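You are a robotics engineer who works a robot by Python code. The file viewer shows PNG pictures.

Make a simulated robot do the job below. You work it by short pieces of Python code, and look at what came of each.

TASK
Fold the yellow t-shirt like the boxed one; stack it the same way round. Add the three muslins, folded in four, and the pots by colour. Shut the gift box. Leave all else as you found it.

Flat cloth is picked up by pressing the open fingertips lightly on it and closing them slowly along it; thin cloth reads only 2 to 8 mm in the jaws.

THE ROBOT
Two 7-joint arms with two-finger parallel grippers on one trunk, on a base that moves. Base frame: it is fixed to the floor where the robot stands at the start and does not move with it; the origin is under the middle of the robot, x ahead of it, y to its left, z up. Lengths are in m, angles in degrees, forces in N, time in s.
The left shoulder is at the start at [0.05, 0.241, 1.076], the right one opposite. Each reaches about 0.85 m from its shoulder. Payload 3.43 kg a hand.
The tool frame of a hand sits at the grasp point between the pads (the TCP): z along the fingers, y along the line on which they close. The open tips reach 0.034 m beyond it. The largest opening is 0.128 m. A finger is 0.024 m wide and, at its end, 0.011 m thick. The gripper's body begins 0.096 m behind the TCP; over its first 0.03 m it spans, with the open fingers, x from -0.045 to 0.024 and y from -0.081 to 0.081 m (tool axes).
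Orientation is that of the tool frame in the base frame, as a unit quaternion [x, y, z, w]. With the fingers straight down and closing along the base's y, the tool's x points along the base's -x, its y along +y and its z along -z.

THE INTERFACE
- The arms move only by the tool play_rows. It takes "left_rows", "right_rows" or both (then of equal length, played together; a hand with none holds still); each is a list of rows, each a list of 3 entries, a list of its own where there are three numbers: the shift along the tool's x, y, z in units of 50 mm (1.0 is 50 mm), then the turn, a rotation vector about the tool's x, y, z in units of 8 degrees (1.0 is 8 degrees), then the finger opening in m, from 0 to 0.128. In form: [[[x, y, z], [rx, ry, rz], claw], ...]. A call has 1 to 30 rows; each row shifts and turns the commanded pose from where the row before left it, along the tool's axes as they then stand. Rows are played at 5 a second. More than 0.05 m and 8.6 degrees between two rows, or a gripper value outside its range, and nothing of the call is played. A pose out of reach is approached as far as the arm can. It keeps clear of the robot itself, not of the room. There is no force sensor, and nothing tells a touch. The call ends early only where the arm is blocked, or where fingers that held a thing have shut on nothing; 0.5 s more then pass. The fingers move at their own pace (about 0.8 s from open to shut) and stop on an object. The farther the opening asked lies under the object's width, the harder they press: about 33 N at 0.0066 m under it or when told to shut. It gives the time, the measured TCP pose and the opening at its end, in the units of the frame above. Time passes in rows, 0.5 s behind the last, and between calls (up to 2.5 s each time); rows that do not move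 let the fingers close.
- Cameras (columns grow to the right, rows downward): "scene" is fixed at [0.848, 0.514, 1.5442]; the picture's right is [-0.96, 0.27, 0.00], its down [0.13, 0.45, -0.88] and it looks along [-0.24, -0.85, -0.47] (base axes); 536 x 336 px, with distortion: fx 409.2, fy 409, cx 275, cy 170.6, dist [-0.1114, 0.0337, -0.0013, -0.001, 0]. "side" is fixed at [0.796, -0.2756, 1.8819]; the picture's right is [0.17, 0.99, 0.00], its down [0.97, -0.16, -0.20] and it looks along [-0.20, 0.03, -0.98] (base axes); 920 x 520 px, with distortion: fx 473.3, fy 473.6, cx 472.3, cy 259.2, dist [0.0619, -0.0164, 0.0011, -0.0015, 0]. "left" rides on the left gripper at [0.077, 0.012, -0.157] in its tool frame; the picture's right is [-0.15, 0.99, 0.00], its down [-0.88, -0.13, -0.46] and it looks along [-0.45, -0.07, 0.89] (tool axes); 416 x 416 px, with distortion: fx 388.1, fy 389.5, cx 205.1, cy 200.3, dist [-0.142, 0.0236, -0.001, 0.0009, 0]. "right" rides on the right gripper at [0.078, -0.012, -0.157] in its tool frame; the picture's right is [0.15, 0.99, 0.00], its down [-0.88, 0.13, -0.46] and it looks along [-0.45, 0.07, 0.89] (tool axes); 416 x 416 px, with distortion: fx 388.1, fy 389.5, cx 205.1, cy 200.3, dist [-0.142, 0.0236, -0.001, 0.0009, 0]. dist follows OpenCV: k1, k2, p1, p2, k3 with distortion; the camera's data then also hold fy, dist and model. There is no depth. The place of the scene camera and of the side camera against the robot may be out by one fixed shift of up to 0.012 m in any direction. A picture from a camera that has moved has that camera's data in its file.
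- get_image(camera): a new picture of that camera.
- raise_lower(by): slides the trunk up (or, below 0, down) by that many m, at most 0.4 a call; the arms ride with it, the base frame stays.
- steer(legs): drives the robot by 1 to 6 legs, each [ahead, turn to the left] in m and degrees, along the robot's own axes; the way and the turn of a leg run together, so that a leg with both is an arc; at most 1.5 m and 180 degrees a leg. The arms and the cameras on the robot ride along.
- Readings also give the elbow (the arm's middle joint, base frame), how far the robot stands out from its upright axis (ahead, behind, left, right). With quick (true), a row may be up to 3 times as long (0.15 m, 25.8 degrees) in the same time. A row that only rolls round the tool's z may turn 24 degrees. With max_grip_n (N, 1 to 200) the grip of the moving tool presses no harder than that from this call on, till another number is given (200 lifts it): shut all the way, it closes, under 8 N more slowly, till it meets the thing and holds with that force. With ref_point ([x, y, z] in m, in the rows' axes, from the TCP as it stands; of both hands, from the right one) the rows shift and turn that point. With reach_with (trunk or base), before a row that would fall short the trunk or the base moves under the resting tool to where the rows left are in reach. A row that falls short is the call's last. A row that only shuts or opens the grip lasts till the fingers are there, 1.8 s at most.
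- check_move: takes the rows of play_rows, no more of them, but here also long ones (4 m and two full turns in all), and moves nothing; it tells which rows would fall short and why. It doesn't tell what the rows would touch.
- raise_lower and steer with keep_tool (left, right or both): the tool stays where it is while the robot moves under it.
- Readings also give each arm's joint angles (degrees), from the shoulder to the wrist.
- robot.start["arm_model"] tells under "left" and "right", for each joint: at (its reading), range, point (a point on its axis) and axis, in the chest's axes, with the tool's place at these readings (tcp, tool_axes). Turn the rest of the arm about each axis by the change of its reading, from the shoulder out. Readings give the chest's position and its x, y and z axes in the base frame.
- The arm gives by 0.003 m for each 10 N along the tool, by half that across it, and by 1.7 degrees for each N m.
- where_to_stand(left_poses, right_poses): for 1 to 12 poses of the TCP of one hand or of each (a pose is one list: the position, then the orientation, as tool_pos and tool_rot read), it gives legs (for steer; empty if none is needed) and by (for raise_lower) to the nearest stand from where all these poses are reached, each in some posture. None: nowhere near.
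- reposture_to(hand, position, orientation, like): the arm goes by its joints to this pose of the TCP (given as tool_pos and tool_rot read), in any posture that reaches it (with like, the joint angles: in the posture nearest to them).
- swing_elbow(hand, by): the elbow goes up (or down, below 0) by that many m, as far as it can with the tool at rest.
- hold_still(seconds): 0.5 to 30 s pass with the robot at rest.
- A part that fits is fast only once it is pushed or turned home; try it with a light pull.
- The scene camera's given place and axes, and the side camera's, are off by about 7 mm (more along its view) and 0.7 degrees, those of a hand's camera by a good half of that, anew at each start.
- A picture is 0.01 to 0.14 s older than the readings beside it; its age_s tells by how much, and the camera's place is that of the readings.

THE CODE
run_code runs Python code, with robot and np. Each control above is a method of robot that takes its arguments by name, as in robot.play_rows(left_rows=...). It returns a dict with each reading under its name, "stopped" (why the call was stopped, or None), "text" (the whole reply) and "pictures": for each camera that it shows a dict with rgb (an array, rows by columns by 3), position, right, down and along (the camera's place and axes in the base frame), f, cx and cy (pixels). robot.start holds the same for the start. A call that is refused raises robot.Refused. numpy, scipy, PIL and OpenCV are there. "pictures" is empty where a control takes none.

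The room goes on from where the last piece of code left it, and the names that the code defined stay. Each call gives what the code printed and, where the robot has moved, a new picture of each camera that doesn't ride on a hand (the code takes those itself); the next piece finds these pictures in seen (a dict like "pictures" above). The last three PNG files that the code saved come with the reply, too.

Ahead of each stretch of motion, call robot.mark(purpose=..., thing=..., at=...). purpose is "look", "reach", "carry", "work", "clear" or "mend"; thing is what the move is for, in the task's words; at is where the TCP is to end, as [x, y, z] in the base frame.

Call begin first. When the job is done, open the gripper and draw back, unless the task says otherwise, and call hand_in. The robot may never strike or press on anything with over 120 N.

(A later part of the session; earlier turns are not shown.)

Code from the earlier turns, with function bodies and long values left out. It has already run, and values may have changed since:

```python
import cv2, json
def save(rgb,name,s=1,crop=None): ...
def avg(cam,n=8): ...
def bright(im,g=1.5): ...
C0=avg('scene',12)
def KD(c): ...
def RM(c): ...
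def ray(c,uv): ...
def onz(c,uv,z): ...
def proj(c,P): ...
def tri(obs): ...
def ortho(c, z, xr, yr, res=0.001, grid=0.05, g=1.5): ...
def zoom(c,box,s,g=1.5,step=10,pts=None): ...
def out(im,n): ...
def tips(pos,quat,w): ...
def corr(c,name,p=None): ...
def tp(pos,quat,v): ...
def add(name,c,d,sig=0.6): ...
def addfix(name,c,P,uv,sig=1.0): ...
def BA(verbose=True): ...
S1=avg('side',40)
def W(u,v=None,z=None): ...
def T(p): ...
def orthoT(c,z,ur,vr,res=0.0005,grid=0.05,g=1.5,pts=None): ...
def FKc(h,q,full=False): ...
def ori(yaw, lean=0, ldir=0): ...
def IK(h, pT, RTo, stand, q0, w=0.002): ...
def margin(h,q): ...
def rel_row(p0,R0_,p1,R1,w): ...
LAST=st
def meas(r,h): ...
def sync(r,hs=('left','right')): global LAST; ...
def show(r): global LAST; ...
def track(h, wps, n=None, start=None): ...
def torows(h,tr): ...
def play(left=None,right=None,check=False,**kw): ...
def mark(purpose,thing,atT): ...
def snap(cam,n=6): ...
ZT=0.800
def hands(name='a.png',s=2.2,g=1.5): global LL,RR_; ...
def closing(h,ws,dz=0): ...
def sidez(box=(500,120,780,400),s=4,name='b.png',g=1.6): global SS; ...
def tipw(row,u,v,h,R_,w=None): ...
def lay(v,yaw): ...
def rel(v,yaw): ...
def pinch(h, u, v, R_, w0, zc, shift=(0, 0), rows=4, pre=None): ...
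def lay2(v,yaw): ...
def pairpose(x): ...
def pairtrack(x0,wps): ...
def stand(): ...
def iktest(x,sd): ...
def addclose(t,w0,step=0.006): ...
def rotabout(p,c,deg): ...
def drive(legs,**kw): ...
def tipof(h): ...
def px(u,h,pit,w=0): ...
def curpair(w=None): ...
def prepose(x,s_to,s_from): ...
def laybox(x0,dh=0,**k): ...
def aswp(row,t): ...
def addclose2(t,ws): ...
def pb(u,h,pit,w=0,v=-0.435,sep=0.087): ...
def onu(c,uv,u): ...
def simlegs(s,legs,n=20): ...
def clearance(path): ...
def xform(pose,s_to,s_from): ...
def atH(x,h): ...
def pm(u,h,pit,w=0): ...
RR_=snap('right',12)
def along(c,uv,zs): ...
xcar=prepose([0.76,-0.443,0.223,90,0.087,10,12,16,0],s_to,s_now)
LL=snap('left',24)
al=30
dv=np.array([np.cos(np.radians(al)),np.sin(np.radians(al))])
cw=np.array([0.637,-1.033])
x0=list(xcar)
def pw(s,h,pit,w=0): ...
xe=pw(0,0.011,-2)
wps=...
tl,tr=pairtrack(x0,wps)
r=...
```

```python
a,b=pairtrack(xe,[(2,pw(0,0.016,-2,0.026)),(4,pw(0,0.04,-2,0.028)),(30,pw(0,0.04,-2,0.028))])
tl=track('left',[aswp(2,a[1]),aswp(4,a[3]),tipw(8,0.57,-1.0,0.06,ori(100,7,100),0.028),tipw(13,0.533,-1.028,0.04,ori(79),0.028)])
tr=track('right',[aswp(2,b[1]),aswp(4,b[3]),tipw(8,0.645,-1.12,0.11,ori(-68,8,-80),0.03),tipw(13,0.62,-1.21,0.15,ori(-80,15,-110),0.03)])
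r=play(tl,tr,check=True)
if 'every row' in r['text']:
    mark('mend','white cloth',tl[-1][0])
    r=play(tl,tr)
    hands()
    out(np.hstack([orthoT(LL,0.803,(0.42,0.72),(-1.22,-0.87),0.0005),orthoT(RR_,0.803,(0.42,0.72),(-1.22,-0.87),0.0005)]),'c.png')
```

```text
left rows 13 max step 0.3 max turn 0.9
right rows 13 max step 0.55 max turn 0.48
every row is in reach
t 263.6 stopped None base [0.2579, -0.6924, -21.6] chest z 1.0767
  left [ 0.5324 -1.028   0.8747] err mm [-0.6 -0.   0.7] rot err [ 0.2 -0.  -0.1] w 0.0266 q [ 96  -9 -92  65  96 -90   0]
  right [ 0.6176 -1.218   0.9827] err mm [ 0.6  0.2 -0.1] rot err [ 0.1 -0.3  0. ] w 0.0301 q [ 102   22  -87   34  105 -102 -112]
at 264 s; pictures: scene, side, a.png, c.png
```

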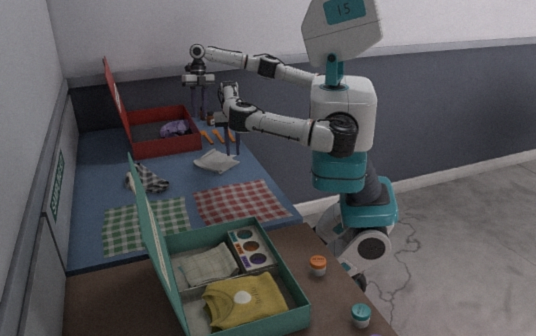

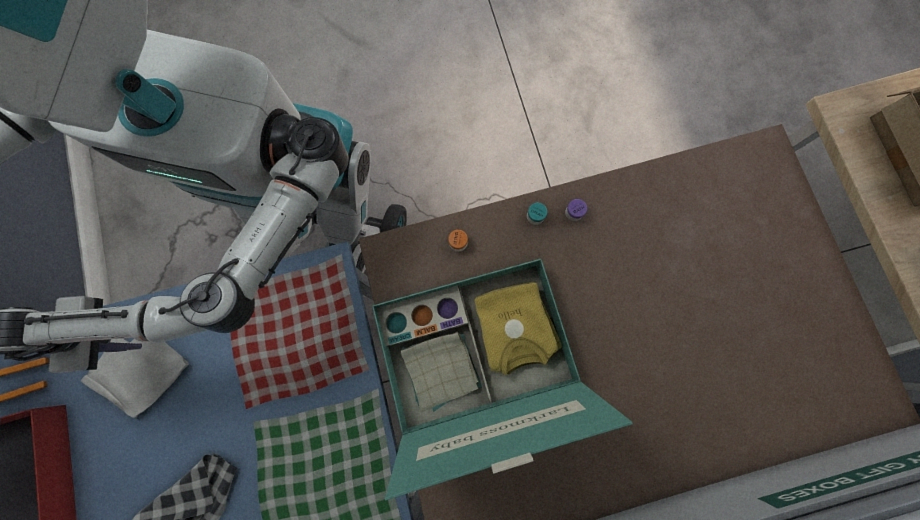

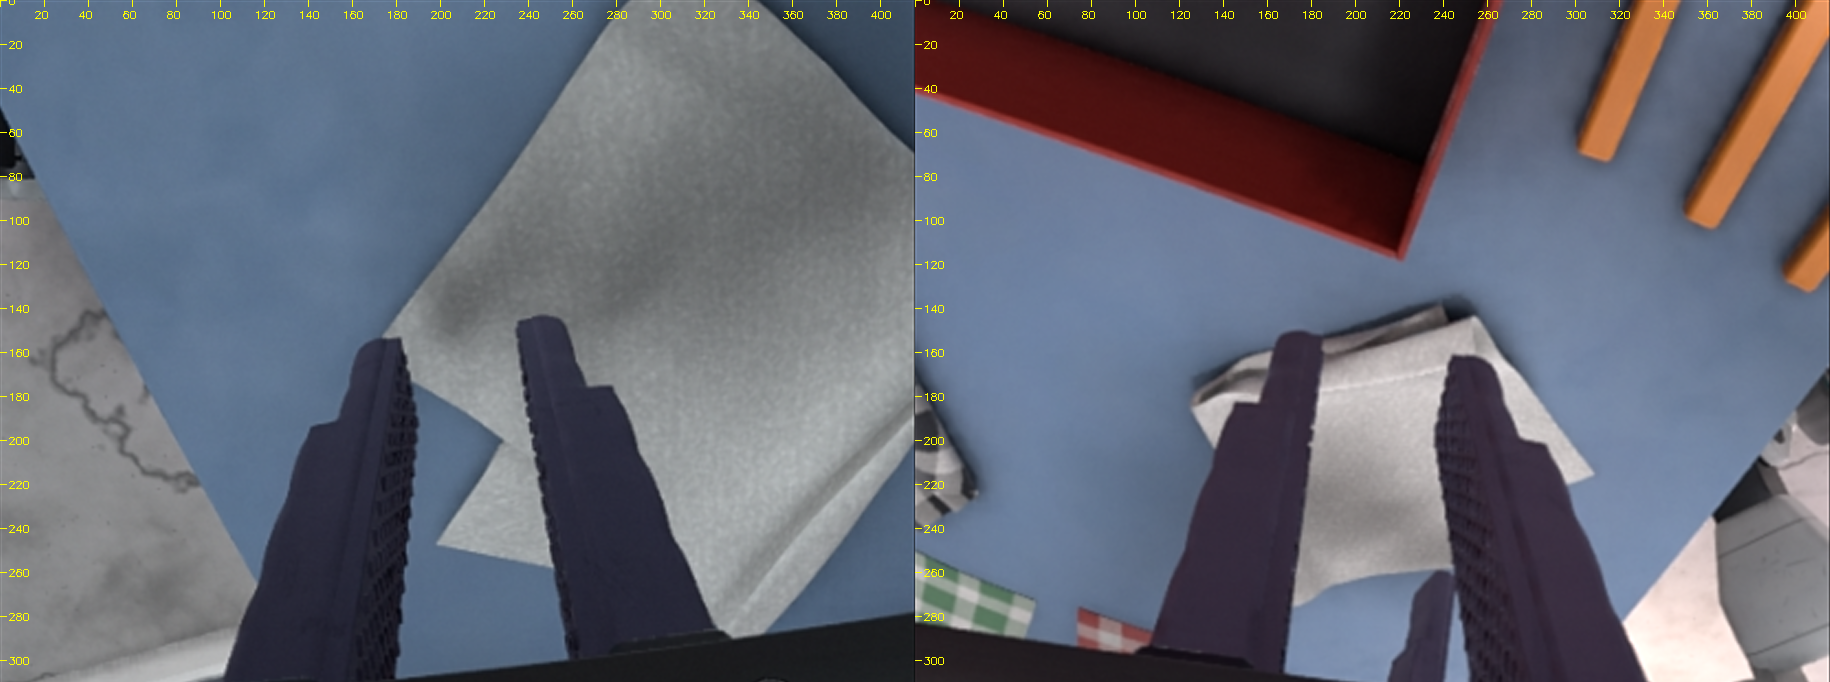

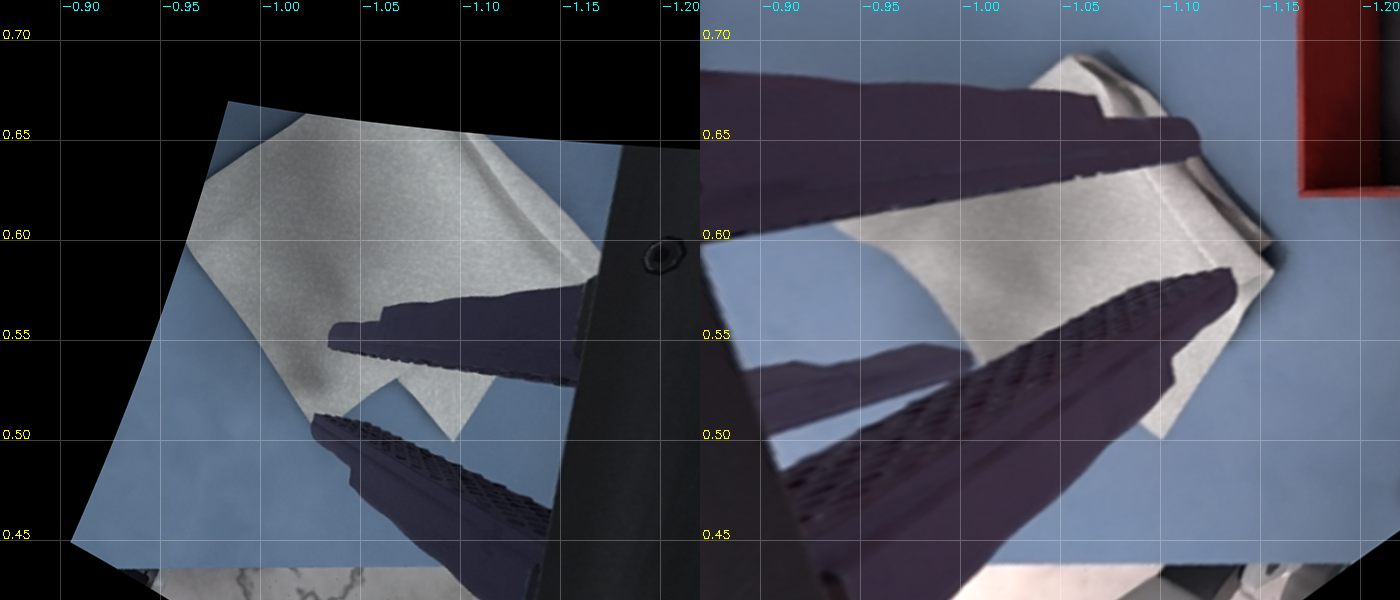

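```python
def enh(im,sig=2.0,big=25,k=6):
    g=im.astype(np.float32).mean(2);a=cv2.GaussianBlur(g,(0,0),sig);b=cv2.GaussianBlur(g,(0,0),big)
    return np.clip(128+k*(a-b),0,255).astype(np.uint8)
LL=snap('left',24);SS=snap('side',16);CC=snap('scene',24)
o=orthoT(LL,0.803,(0.47,0.66),(-1.14,-0.94),0.00025,grid=0)
g=cv2.GaussianBlur(o.astype(np.float32).mean(2),(0,0),5)
out(np.hstack([orthoT(LL,0.803,(0.47,0.66),(-1.14,-0.94),0.00025),np.dstack([np.clip((g-100)*3.2,0,255).astype(np.uint8)]*3)]),'a.png')
out(zoom(CC,(185,135,255,185),18,1.4,10),'b.png')
```

```text
at 264 s; pictures: a.png, b.png
```

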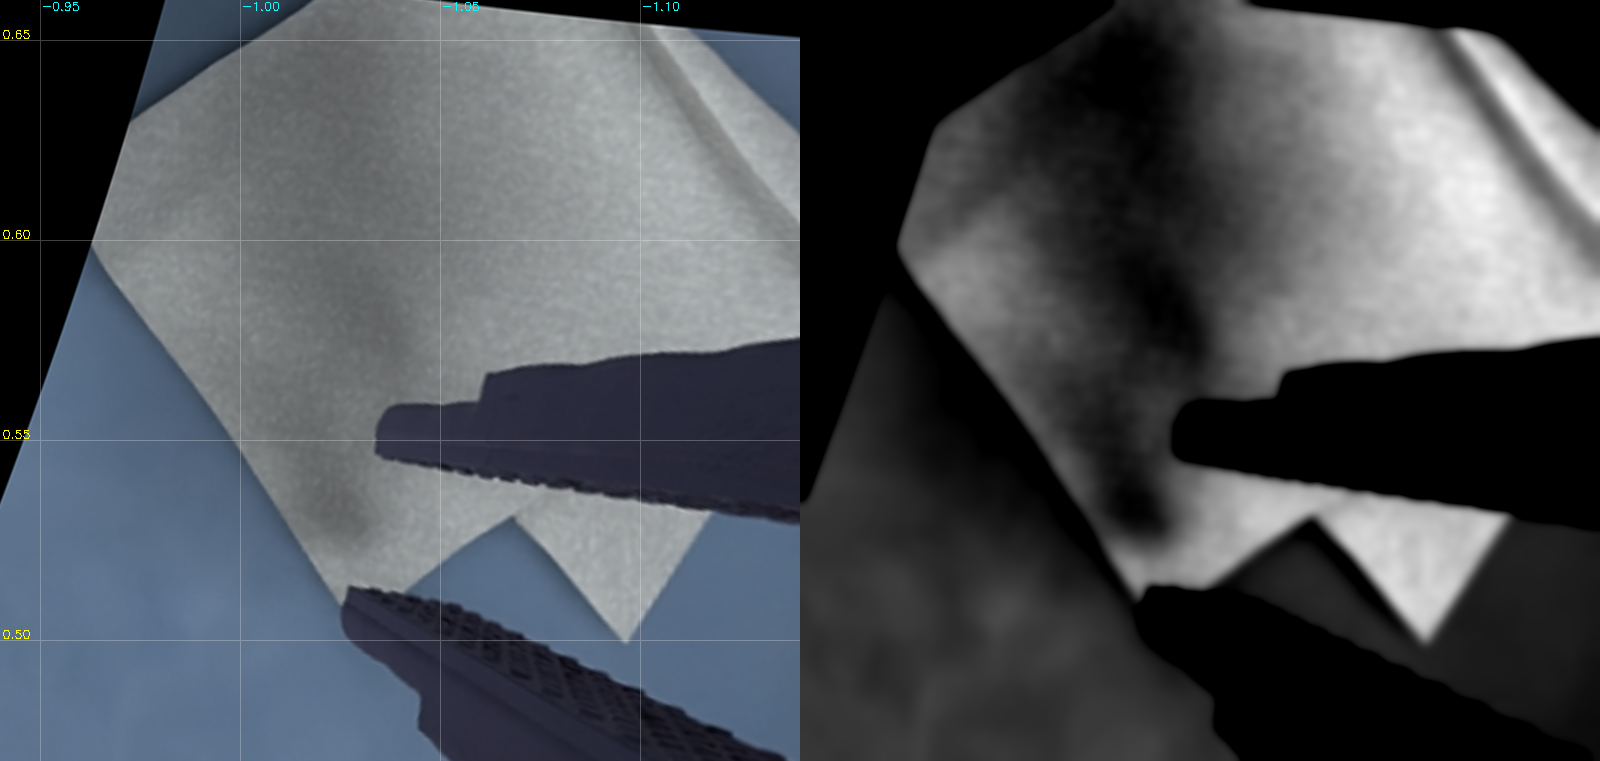

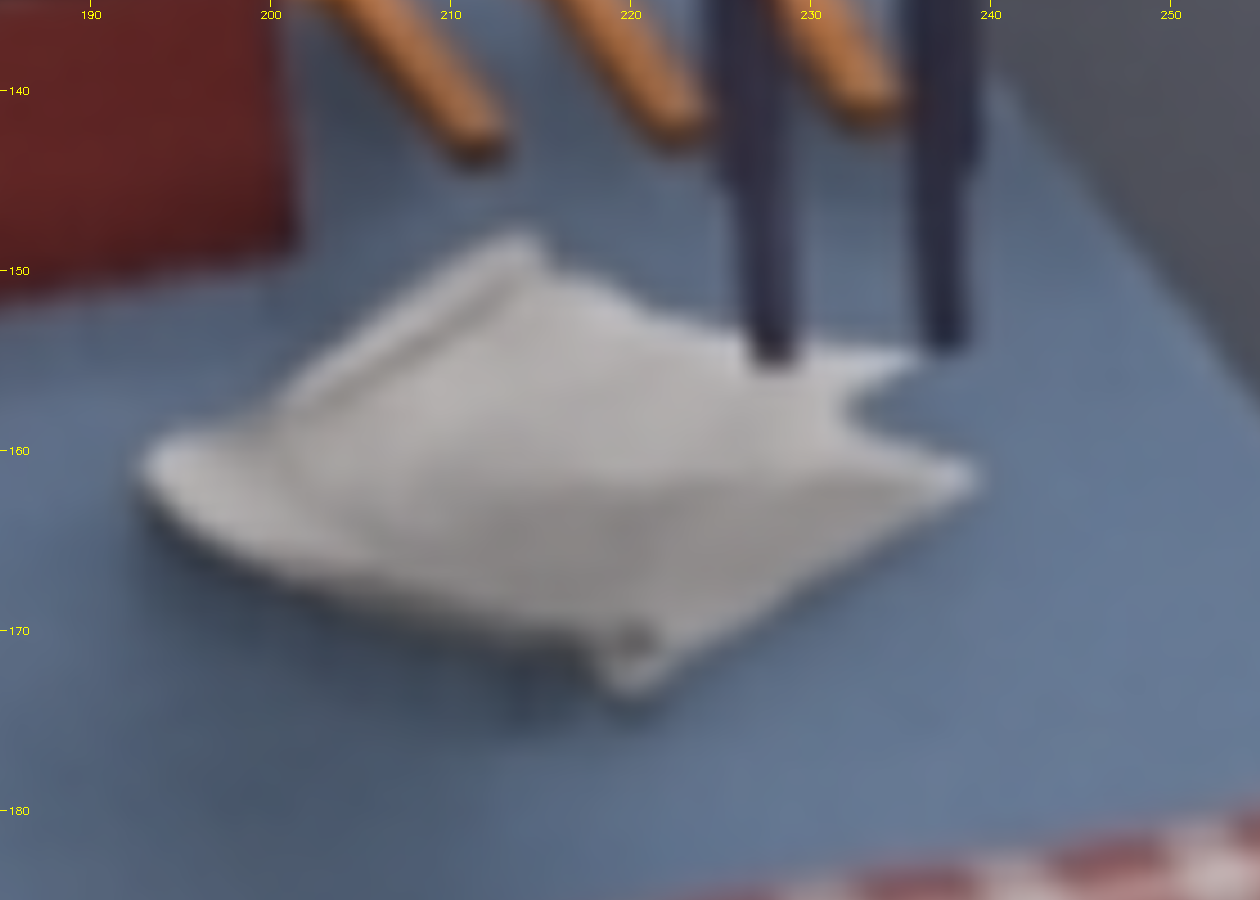

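```python
d2=np.array([0.849,0.528]);n2=np.array([-0.528,0.849])
q=np.array([0.5025,-1.0295])+0.029*d2-0.003*n2;print(q)
R1=ori(122,2,-58)
tl=track('left',[tipw(6,q[0],q[1],0.013,ori(118,2,-58),0.03),tipw(9,q[0],q[1],-0.0012,R1,0.03)])
mark('mend','white cloth',tl[-1][0])
r=play(addclose2(tl,[0.025,0.020,0.014,0.007,0,0]))
hands('b.png')
if r['left_gripper_width']>0.0008:
    tl=track('left',[tipw(2,q[0]+0.001,q[1],0.008,R1,0),tipw(9,0.605,-1.005,0.075,ori(88),0)])
    tr=track('right',[tipw(9,0.545,-1.135,0.06,ori(-75),0.03)])
    r=play(tl,tr)
    hands()
    out(np.hstack([orthoT(LL,0.803,(0.42,0.72),(-1.22,-0.87),0.0005),orthoT(RR_,0.803,(0.42,0.72),(-1.22,-0.87),0.0005)]),'c.png')
```

```text
[ 0.5287 -1.0167]
Traceback (most recent call last):
  File "code81", line 7, in <module>
    r=play(addclose2(tl,[0.025,0.020,0.014,0.007,0,0]))
  File "code12", line 47, in play
    else: assert ms<=1.0 and mr<=1.07,(h,ms,mr)
                 ^^^^^^^^^^^^^^^^^^^^
AssertionError: ('left', np.float64(0.12844192427876153), np.float64(1.1393423759469583))
at 264 s; pictures: none, as the robot has not moved
```

```python
tl=track('left',[tipw(7,q[0],q[1],0.013,ori(118,2,-58),0.03),tipw(10,q[0],q[1],-0.0012,R1,0.03)])
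mark('mend','white cloth',tl[-1][0])
r=play(addclose2(tl,[0.025,0.020,0.014,0.007,0,0]))
hands('b.png')
if r['left_gripper_width']>0.0008:
    tl=track('left',[tipw(2,q[0]+0.001,q[1],0.008,R1,0),tipw(9,0.605,-1.005,0.075,ori(88),0)])
    tr=track('right',[tipw(9,0.545,-1.135,0.06,ori(-75),0.03)])
    r=play(tl,tr)
    hands()
    out(np.hstack([orthoT(LL,0.803,(0.42,0.72),(-1.22,-0.87),0.0005),orthoT(RR_,0.803,(0.42,0.72),(-1.22,-0.87),0.0005)]),'c.png')
```

```text
t 268.3 stopped None base [0.2579, -0.6924, -21.6] chest z 1.0791
  left [ 0.5295 -1.0184  0.8358] err mm [ 0.2 -0.7  3. ] rot err [-0.5 -0.   0.2] w 0.0018 q [ 92  -8 -95  67  95 -87  44]
  right [ 0.6174 -1.2176  0.9827] err mm [ 0.4  0.7 -0.1] rot err [-0.2 -0.2  0. ] w 0.0301 q [ 102   22  -87   35  105 -102 -112]
t 270.5 stopped None base [0.2579, -0.6924, -21.6] chest z 1.0778
  left [ 0.6051 -1.0046  0.91  ] err mm [0.1 0.4 1. ] rot err [ 0.2 -0.  -0.1] w 0.0018 q [ 98  -3 -90  60  97 -94  -1]
  right [ 0.5456 -1.1351  0.8933] err mm [ 0.6 -0.1 -0.7] rot err [ 0.2  0.  -0.1] w 0.0301 q [ 99  37 -94  86  97 -92 -83]
at 271 s; pictures: scene, side, b.png, a.png, c.png
```

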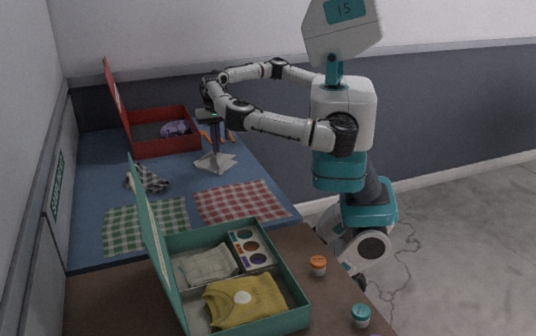

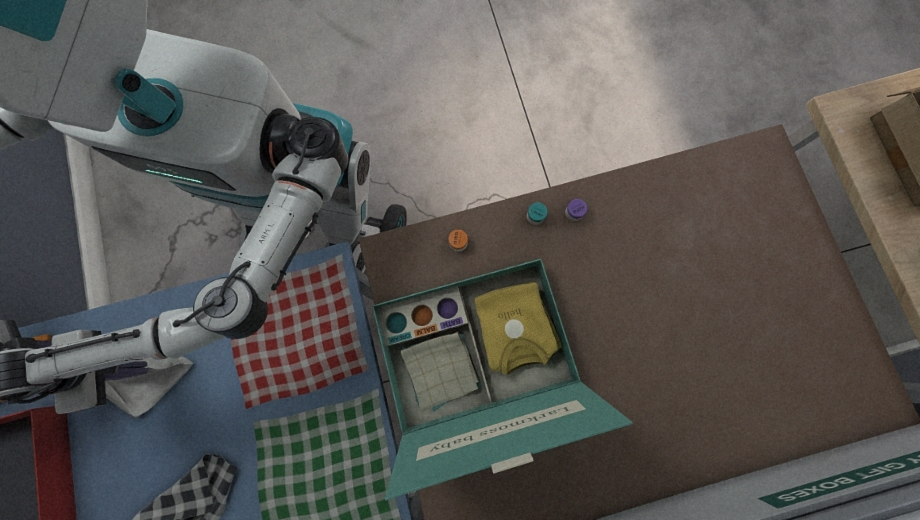

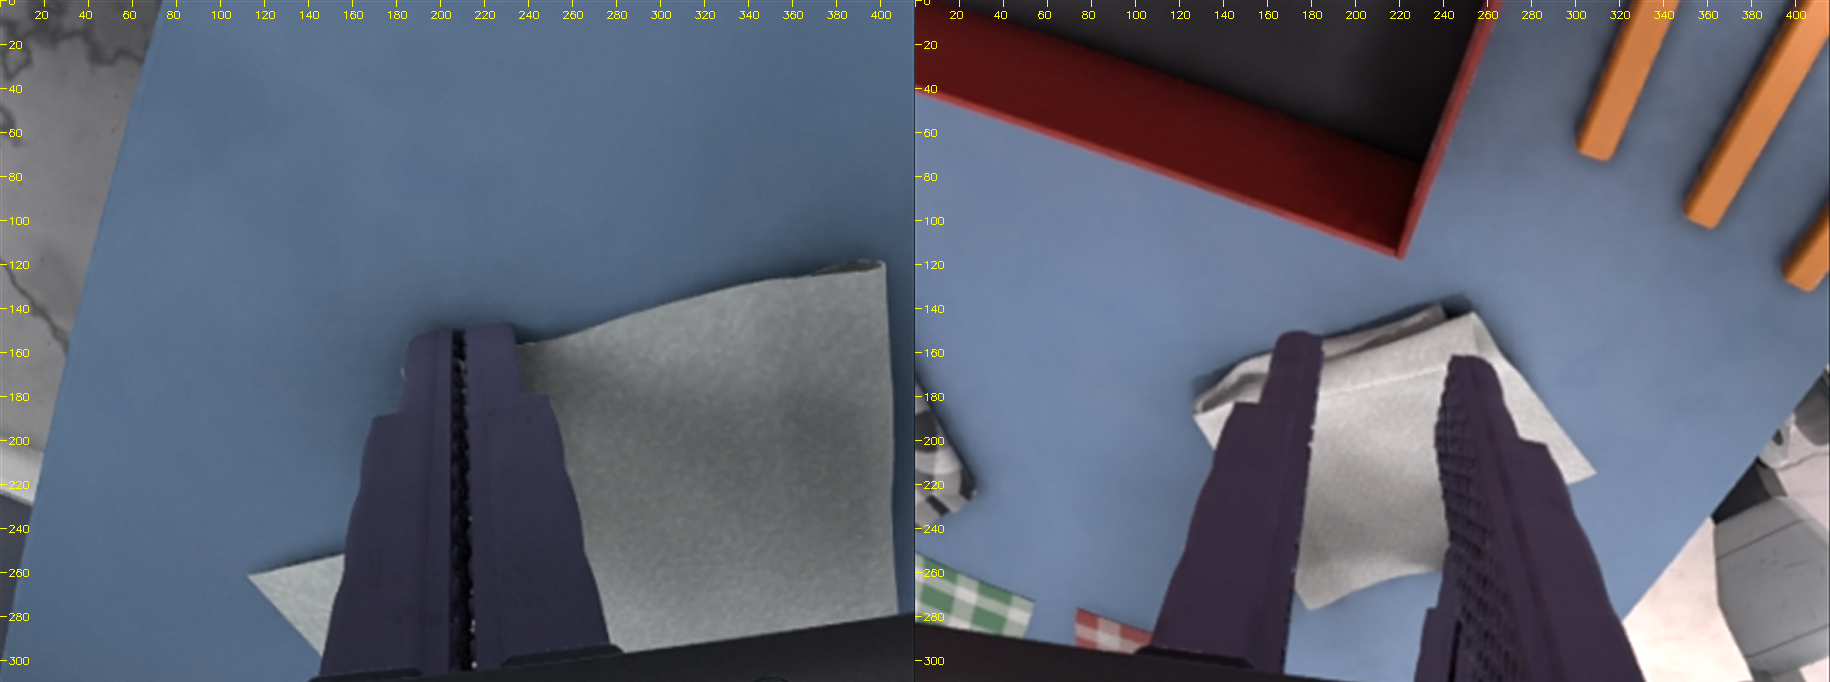

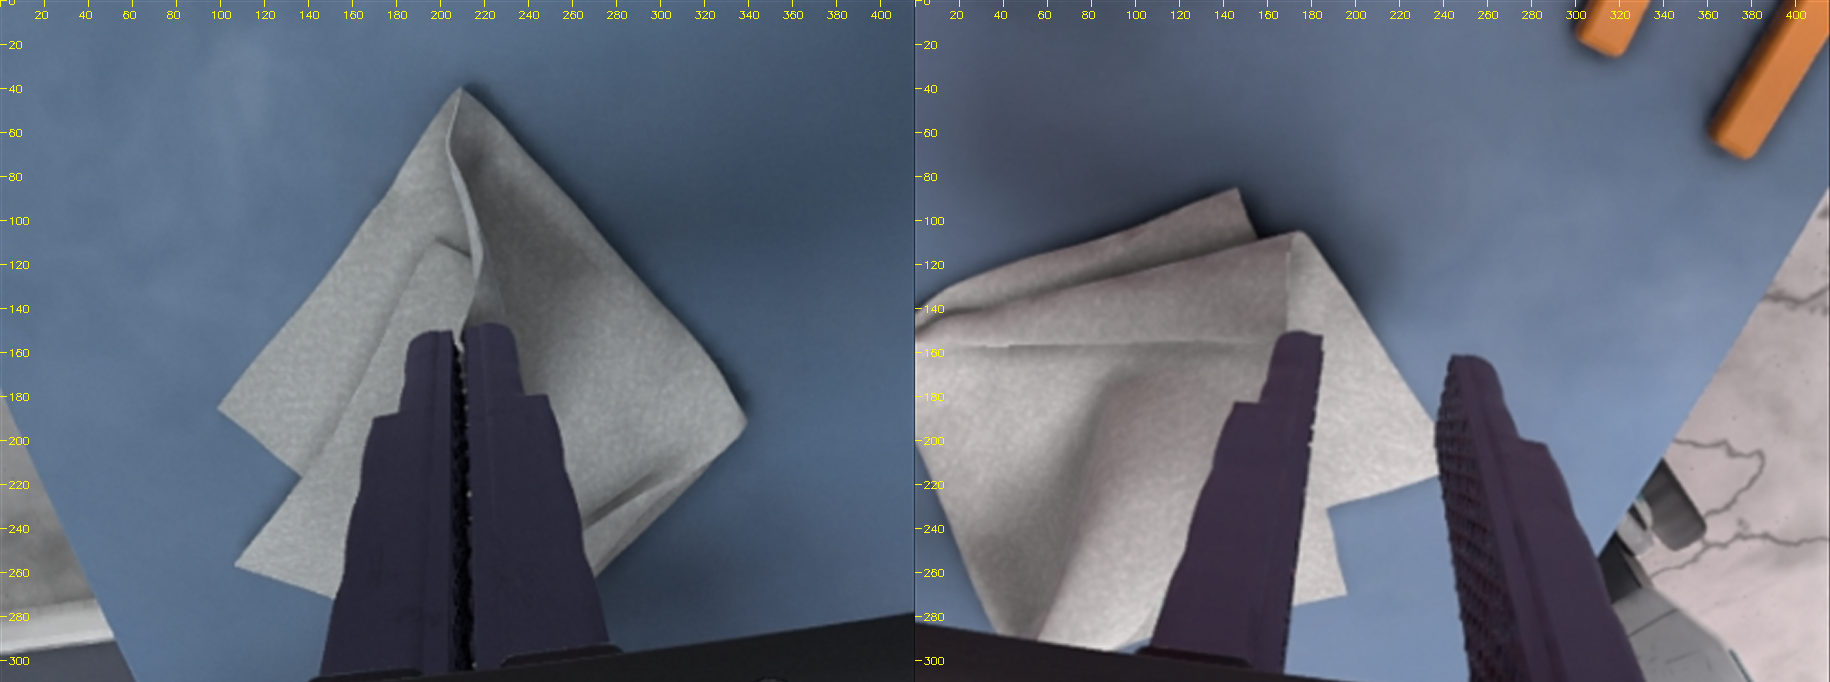

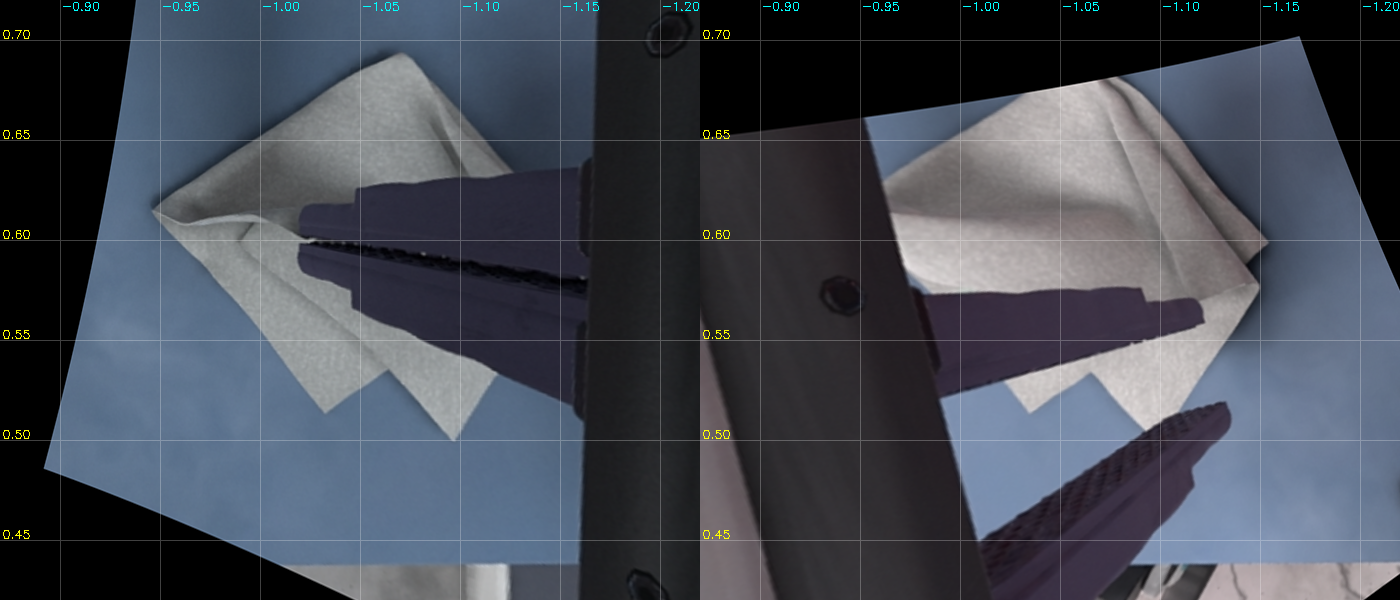

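```python
q=(0.5278,-1.0922)
tl=track('left',[tipw(6,0.607,-1.004,0.072,ori(70,22,70),0)])
tr=track('right',[tipw(6,q[0],q[1],0.014,ori(-79),0.03),tipw(9,q[0],q[1],-0.0013,ori(-80),0.03)])
r=play(tl,addclose2(tr,[0.025,0.020,0.014,0.007,0,0]),check=True)
if 'every row' in r['text']:
    mark('mend','white cloth',tr[-1][0])
    r=play(tl,addclose2(tr,[0.025,0.020,0.014,0.007,0,0]))
    hands()
```

```text
left rows 16 max step 0.07 max turn 0.85
right rows 16 max step 0.3 max turn 0.11
every row is in reach
t 274.8 stopped None base [0.2579, -0.6924, -21.6] chest z 1.0768
  left [ 0.6112 -0.9919  0.9041] err mm [-0.1  0.1  0.6] rot err [-0.  -0.  -0.1] w 0.0018 q [ 91  16 -83  82  97 -76 -17]
  right [ 0.5286 -1.0916  0.8355] err mm [0.8 0.6 2.8] rot err [-0.1 -0.4  0.3] w 0.0018 q [ 95  37 -97  96  93 -85 -69]
at 275 s; pictures: scene, side, a.png
```

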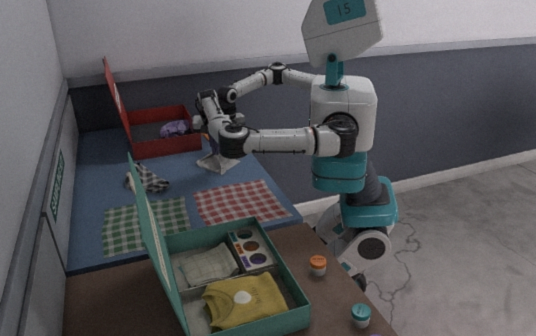

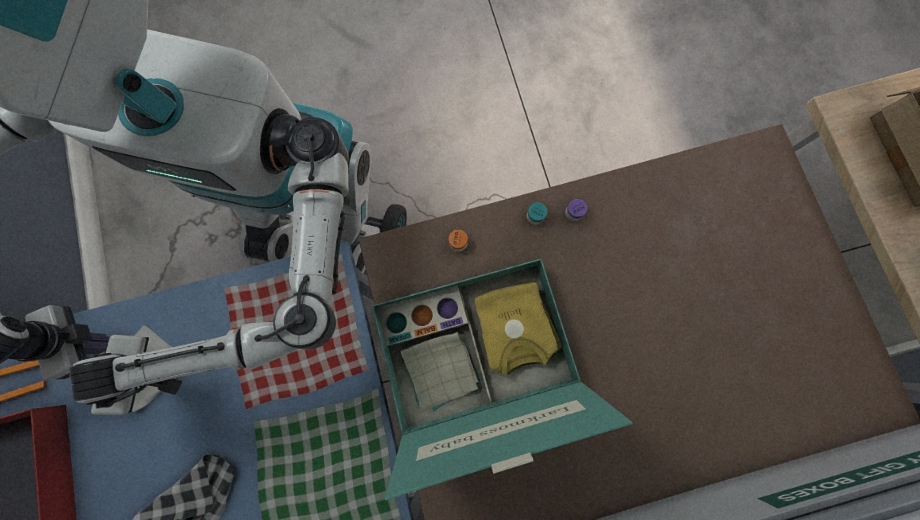

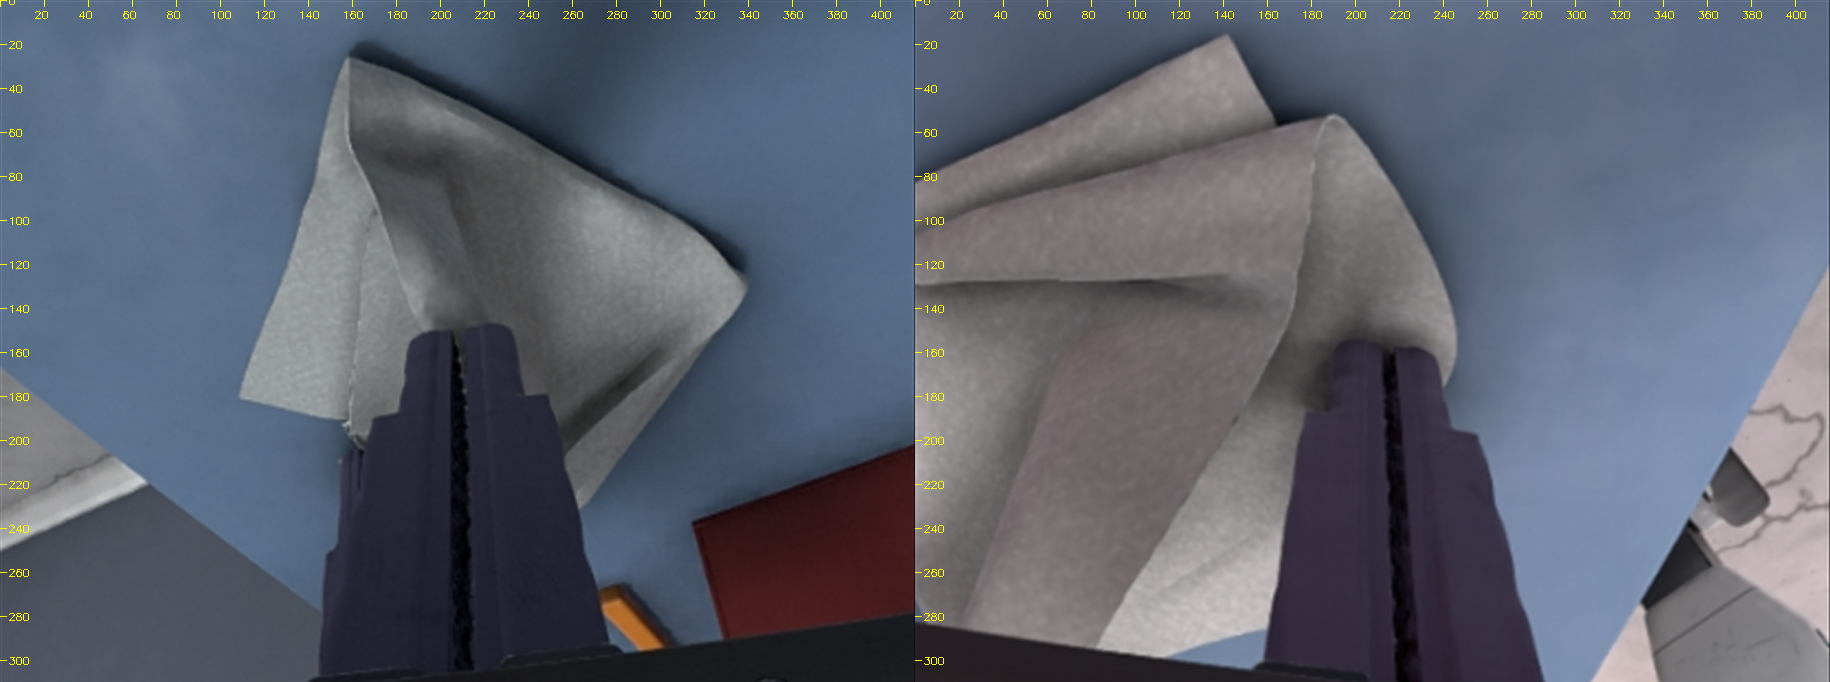

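```python
sd=stand()
def ikp(h,u,v,hh,R_,sd=None):
    sd=sd or stand();p=np.array([u,v,ZT+hh])-R_.apply([0,0,0.034])
    q=IK(h,p,R_,sd,np.array(LAST[h+'_joint angles']),0.001);print('  ',h,(u,v,hh),q[0].round(0),round(q[1],4),'m',round(margin(h,q[0])),q[2].round(2))
for v,hh,ln in((-1.13,0.30,38),(-1.19,0.265,42),(-1.075,0.19,30),(-0.922,0.012,16)):
    ikp('left',0.738,v,hh,ori(5,ln,112));ikp('right',0.494,v,hh,ori(-20,14,100))
tl=track('left',[tipw(4,0.635,-1.005,0.135,ori(58,24,80),0),tipw(10,0.70,-1.04,0.25,ori(30,31,100),0),tipw(17,0.735,-1.13,0.30,ori(5,38,112),0)])
tr=track('right',[tipw(4,0.522,-1.095,0.075,ori(-73,2,100),0),tipw(10,0.507,-1.10,0.23,ori(-46,8,100),0),tipw(17,0.497,-1.13,0.30,ori(-20,14,100),0)])
print([round(np.linalg.norm((a[0]+a[1].apply([0,0,.034]))-(b[0]+b[1].apply([0,0,.034]))),3) for a,b in zip(tl,tr)])
r=play(tl,tr,check=True)
if 'every row' in r['text']:
    mark('mend','white cloth',tl[-1][0])
    r=play(tl,tr)
    hands()
    CC=snap('scene',12);out(zoom(CC,(140,70,280,200),8,1.4,10),'b.png')
```

```text
left (0.738, -1.13, 0.3) [ 114.  -15.  -82.   18.   99.  -74. -112.] 0.0004 m 8 [ 0.53 -0.74  1.2 ]
   right (0.494, -1.13, 0.3) [ 142.   30. -113.   84.  119. -103. -142.] 0.0 m 12 [ 0.21 -1.16  1.29]
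   left (0.738, -1.19, 0.265) [ 109.  -23.  -83.    9.   98.  -64. -114.] 0.0099 m 0 [ 0.51 -0.77  1.17]
   right (0.494, -1.19, 0.265) [ 137.   37. -114.   85.  111. -101. -147.] 0.0 m 14 [ 0.2  -1.19  1.26]
   left (0.738, -1.075, 0.19) [104.   3. -85.  51.  92. -74. -98.] 0.0 m 26 [ 0.6  -0.67  1.15]
   right (0.494, -1.075, 0.19) [ 131.   31. -109.  103.  112.  -94. -123.] 0.0 m 21 [ 0.23 -1.18  1.25]
   left (0.738, -0.922, 0.012) [ 90.  25. -91.  79.  86. -74. -93.] 0.0 m 41 [ 0.65 -0.56  1.08]
   right (0.494, -0.922, 0.012) [ 108.    9. -107.  110.   95.  -84.  -90.] 0.0 m 31 [ 0.36 -1.12  1.17]
[np.float64(0.141), np.float64(0.145), np.float64(0.15), np.float64(0.156), np.float64(0.163), np.float64(0.17), np.float64(0.178), np.float64(0.187), np.float64(0.196), np.float64(0.203), np.float64(0.209), np.float64(0.215), np.float64(0.222), np.float64(0.228), np.float64(0.233), np.float64(0.237), np.float64(0.238)]
left rows 17 max step 0.5 max turn 0.74
right rows 17 max step 0.6 max turn 0.66
every row is in reach
t 278.7 stopped None base [0.2579, -0.6924, -21.6] chest z 1.0763
  left [ 0.7266 -1.1105  1.1274] err mm [-0.5  0.1  0.6] rot err [-0.1 -0.1 -0.3] w 0.0018 q [ 112  -12  -75   24   91  -76 -109]
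  right [ 0.4956 -1.1215  1.1328] err mm [ 0.   0.4 -0.2] rot err [-0.1 -0.3  0.2] w 0.0018 q [ 137   30 -106   84  115 -107 -140]
at 280 s; pictures: scene, side, a.png, b.png
```

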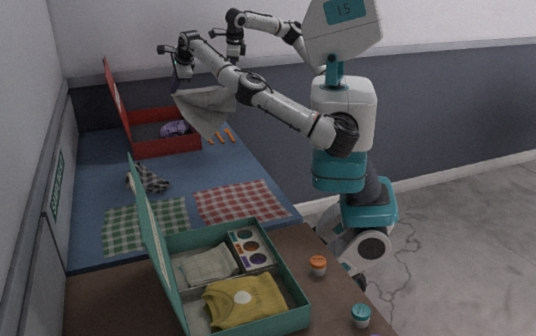

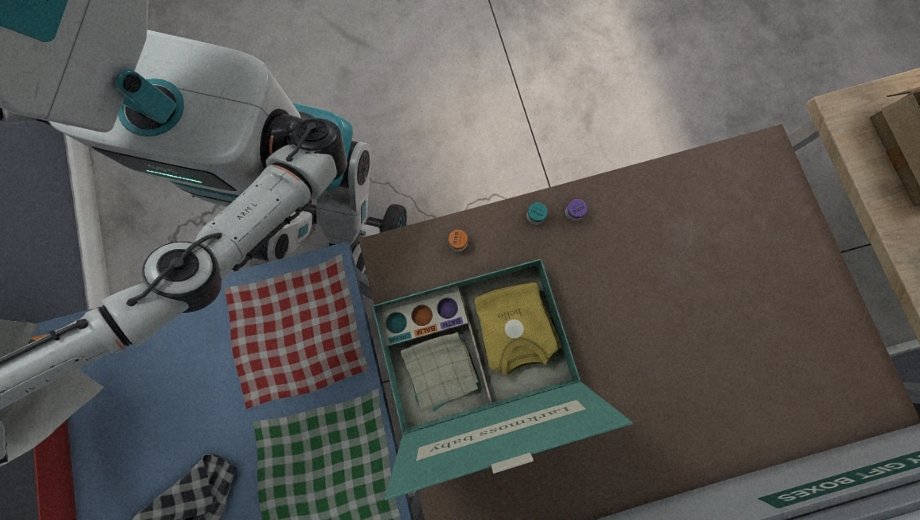

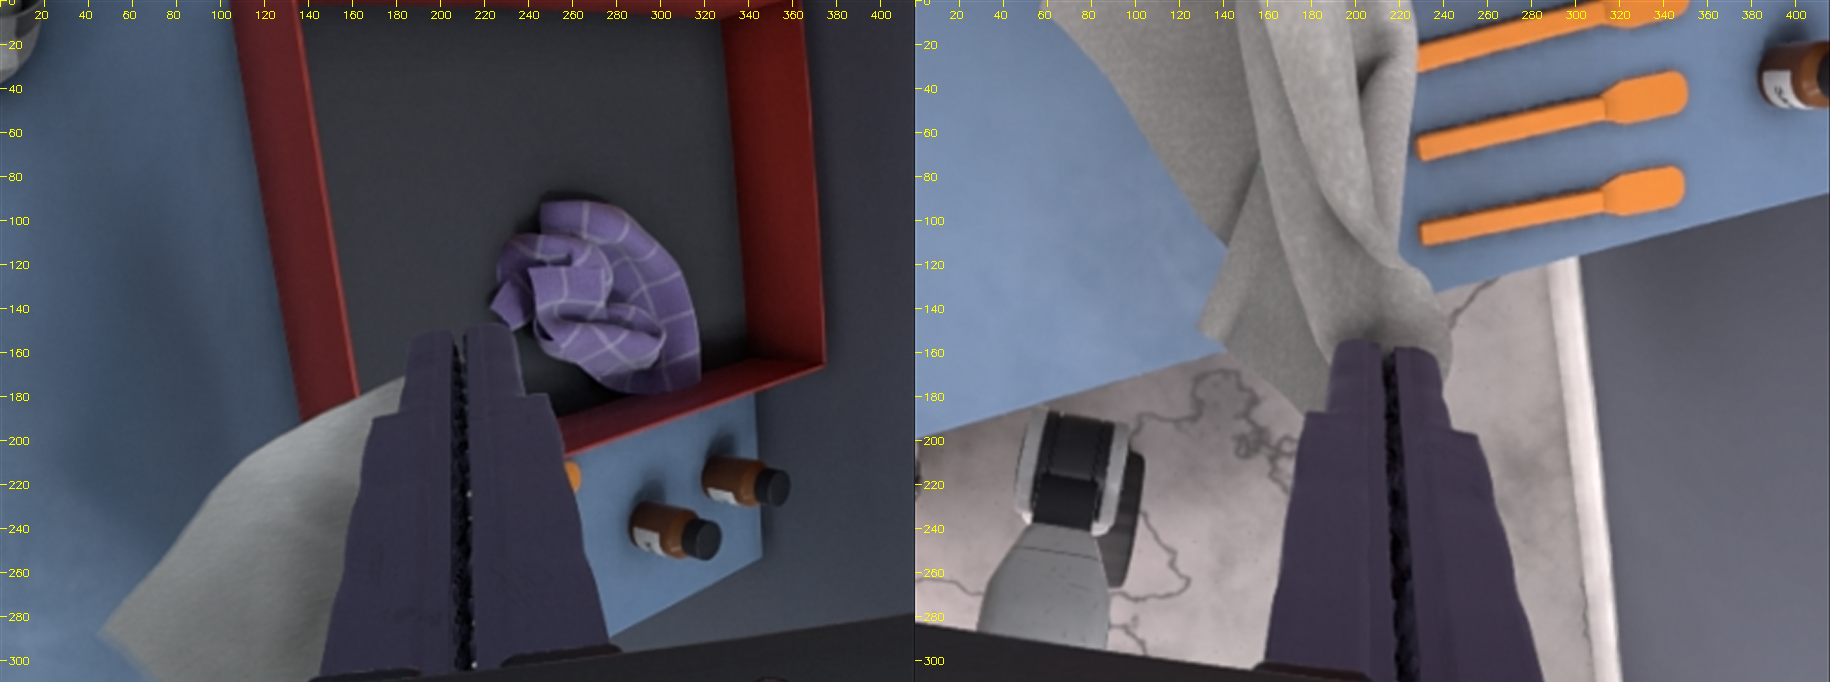

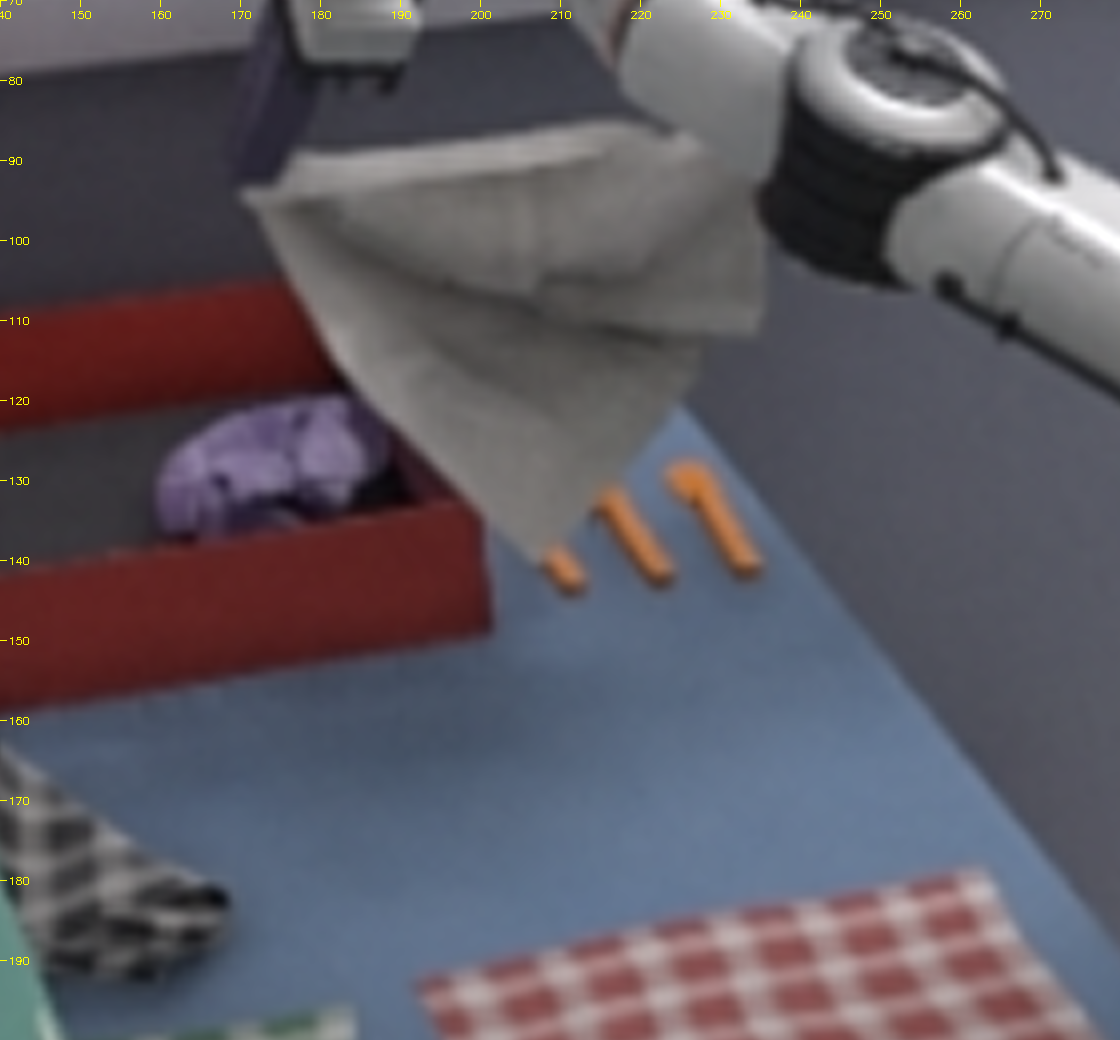

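```python
LL=snap('left',16);RR_=snap('right',12);CC=snap('scene',16);SS=snap('side',12)
p,e=tri([(LL,(44,286)),(CC,(207.5,140.3))]);print(T(p),e)
p,e=tri([(RR_,(128,150)),(CC,(235,111.5))]);print(T(p),e)
Lp=LL  # keep: good view of the lilac muslin
out(zoom(LL,(205,70,345,200),9,1.8,10),'a.png')
out(zoom(LL,(0,140,220,416),4,1.5,20),'b.png')
out(zoom(SS,(0,300,140,480),6,1.6,20),'c.png')
```

```text
[ 0.6241 -1.0553  0.902 ] [array([0.1, 0.5]), array([-0.1,  0.1])]
[ 0.4969 -1.0875  0.9936] [array([0.1, 1.2]), array([-0.2,  0.1])]
at 280 s; pictures: a.png, b.png, c.png
```

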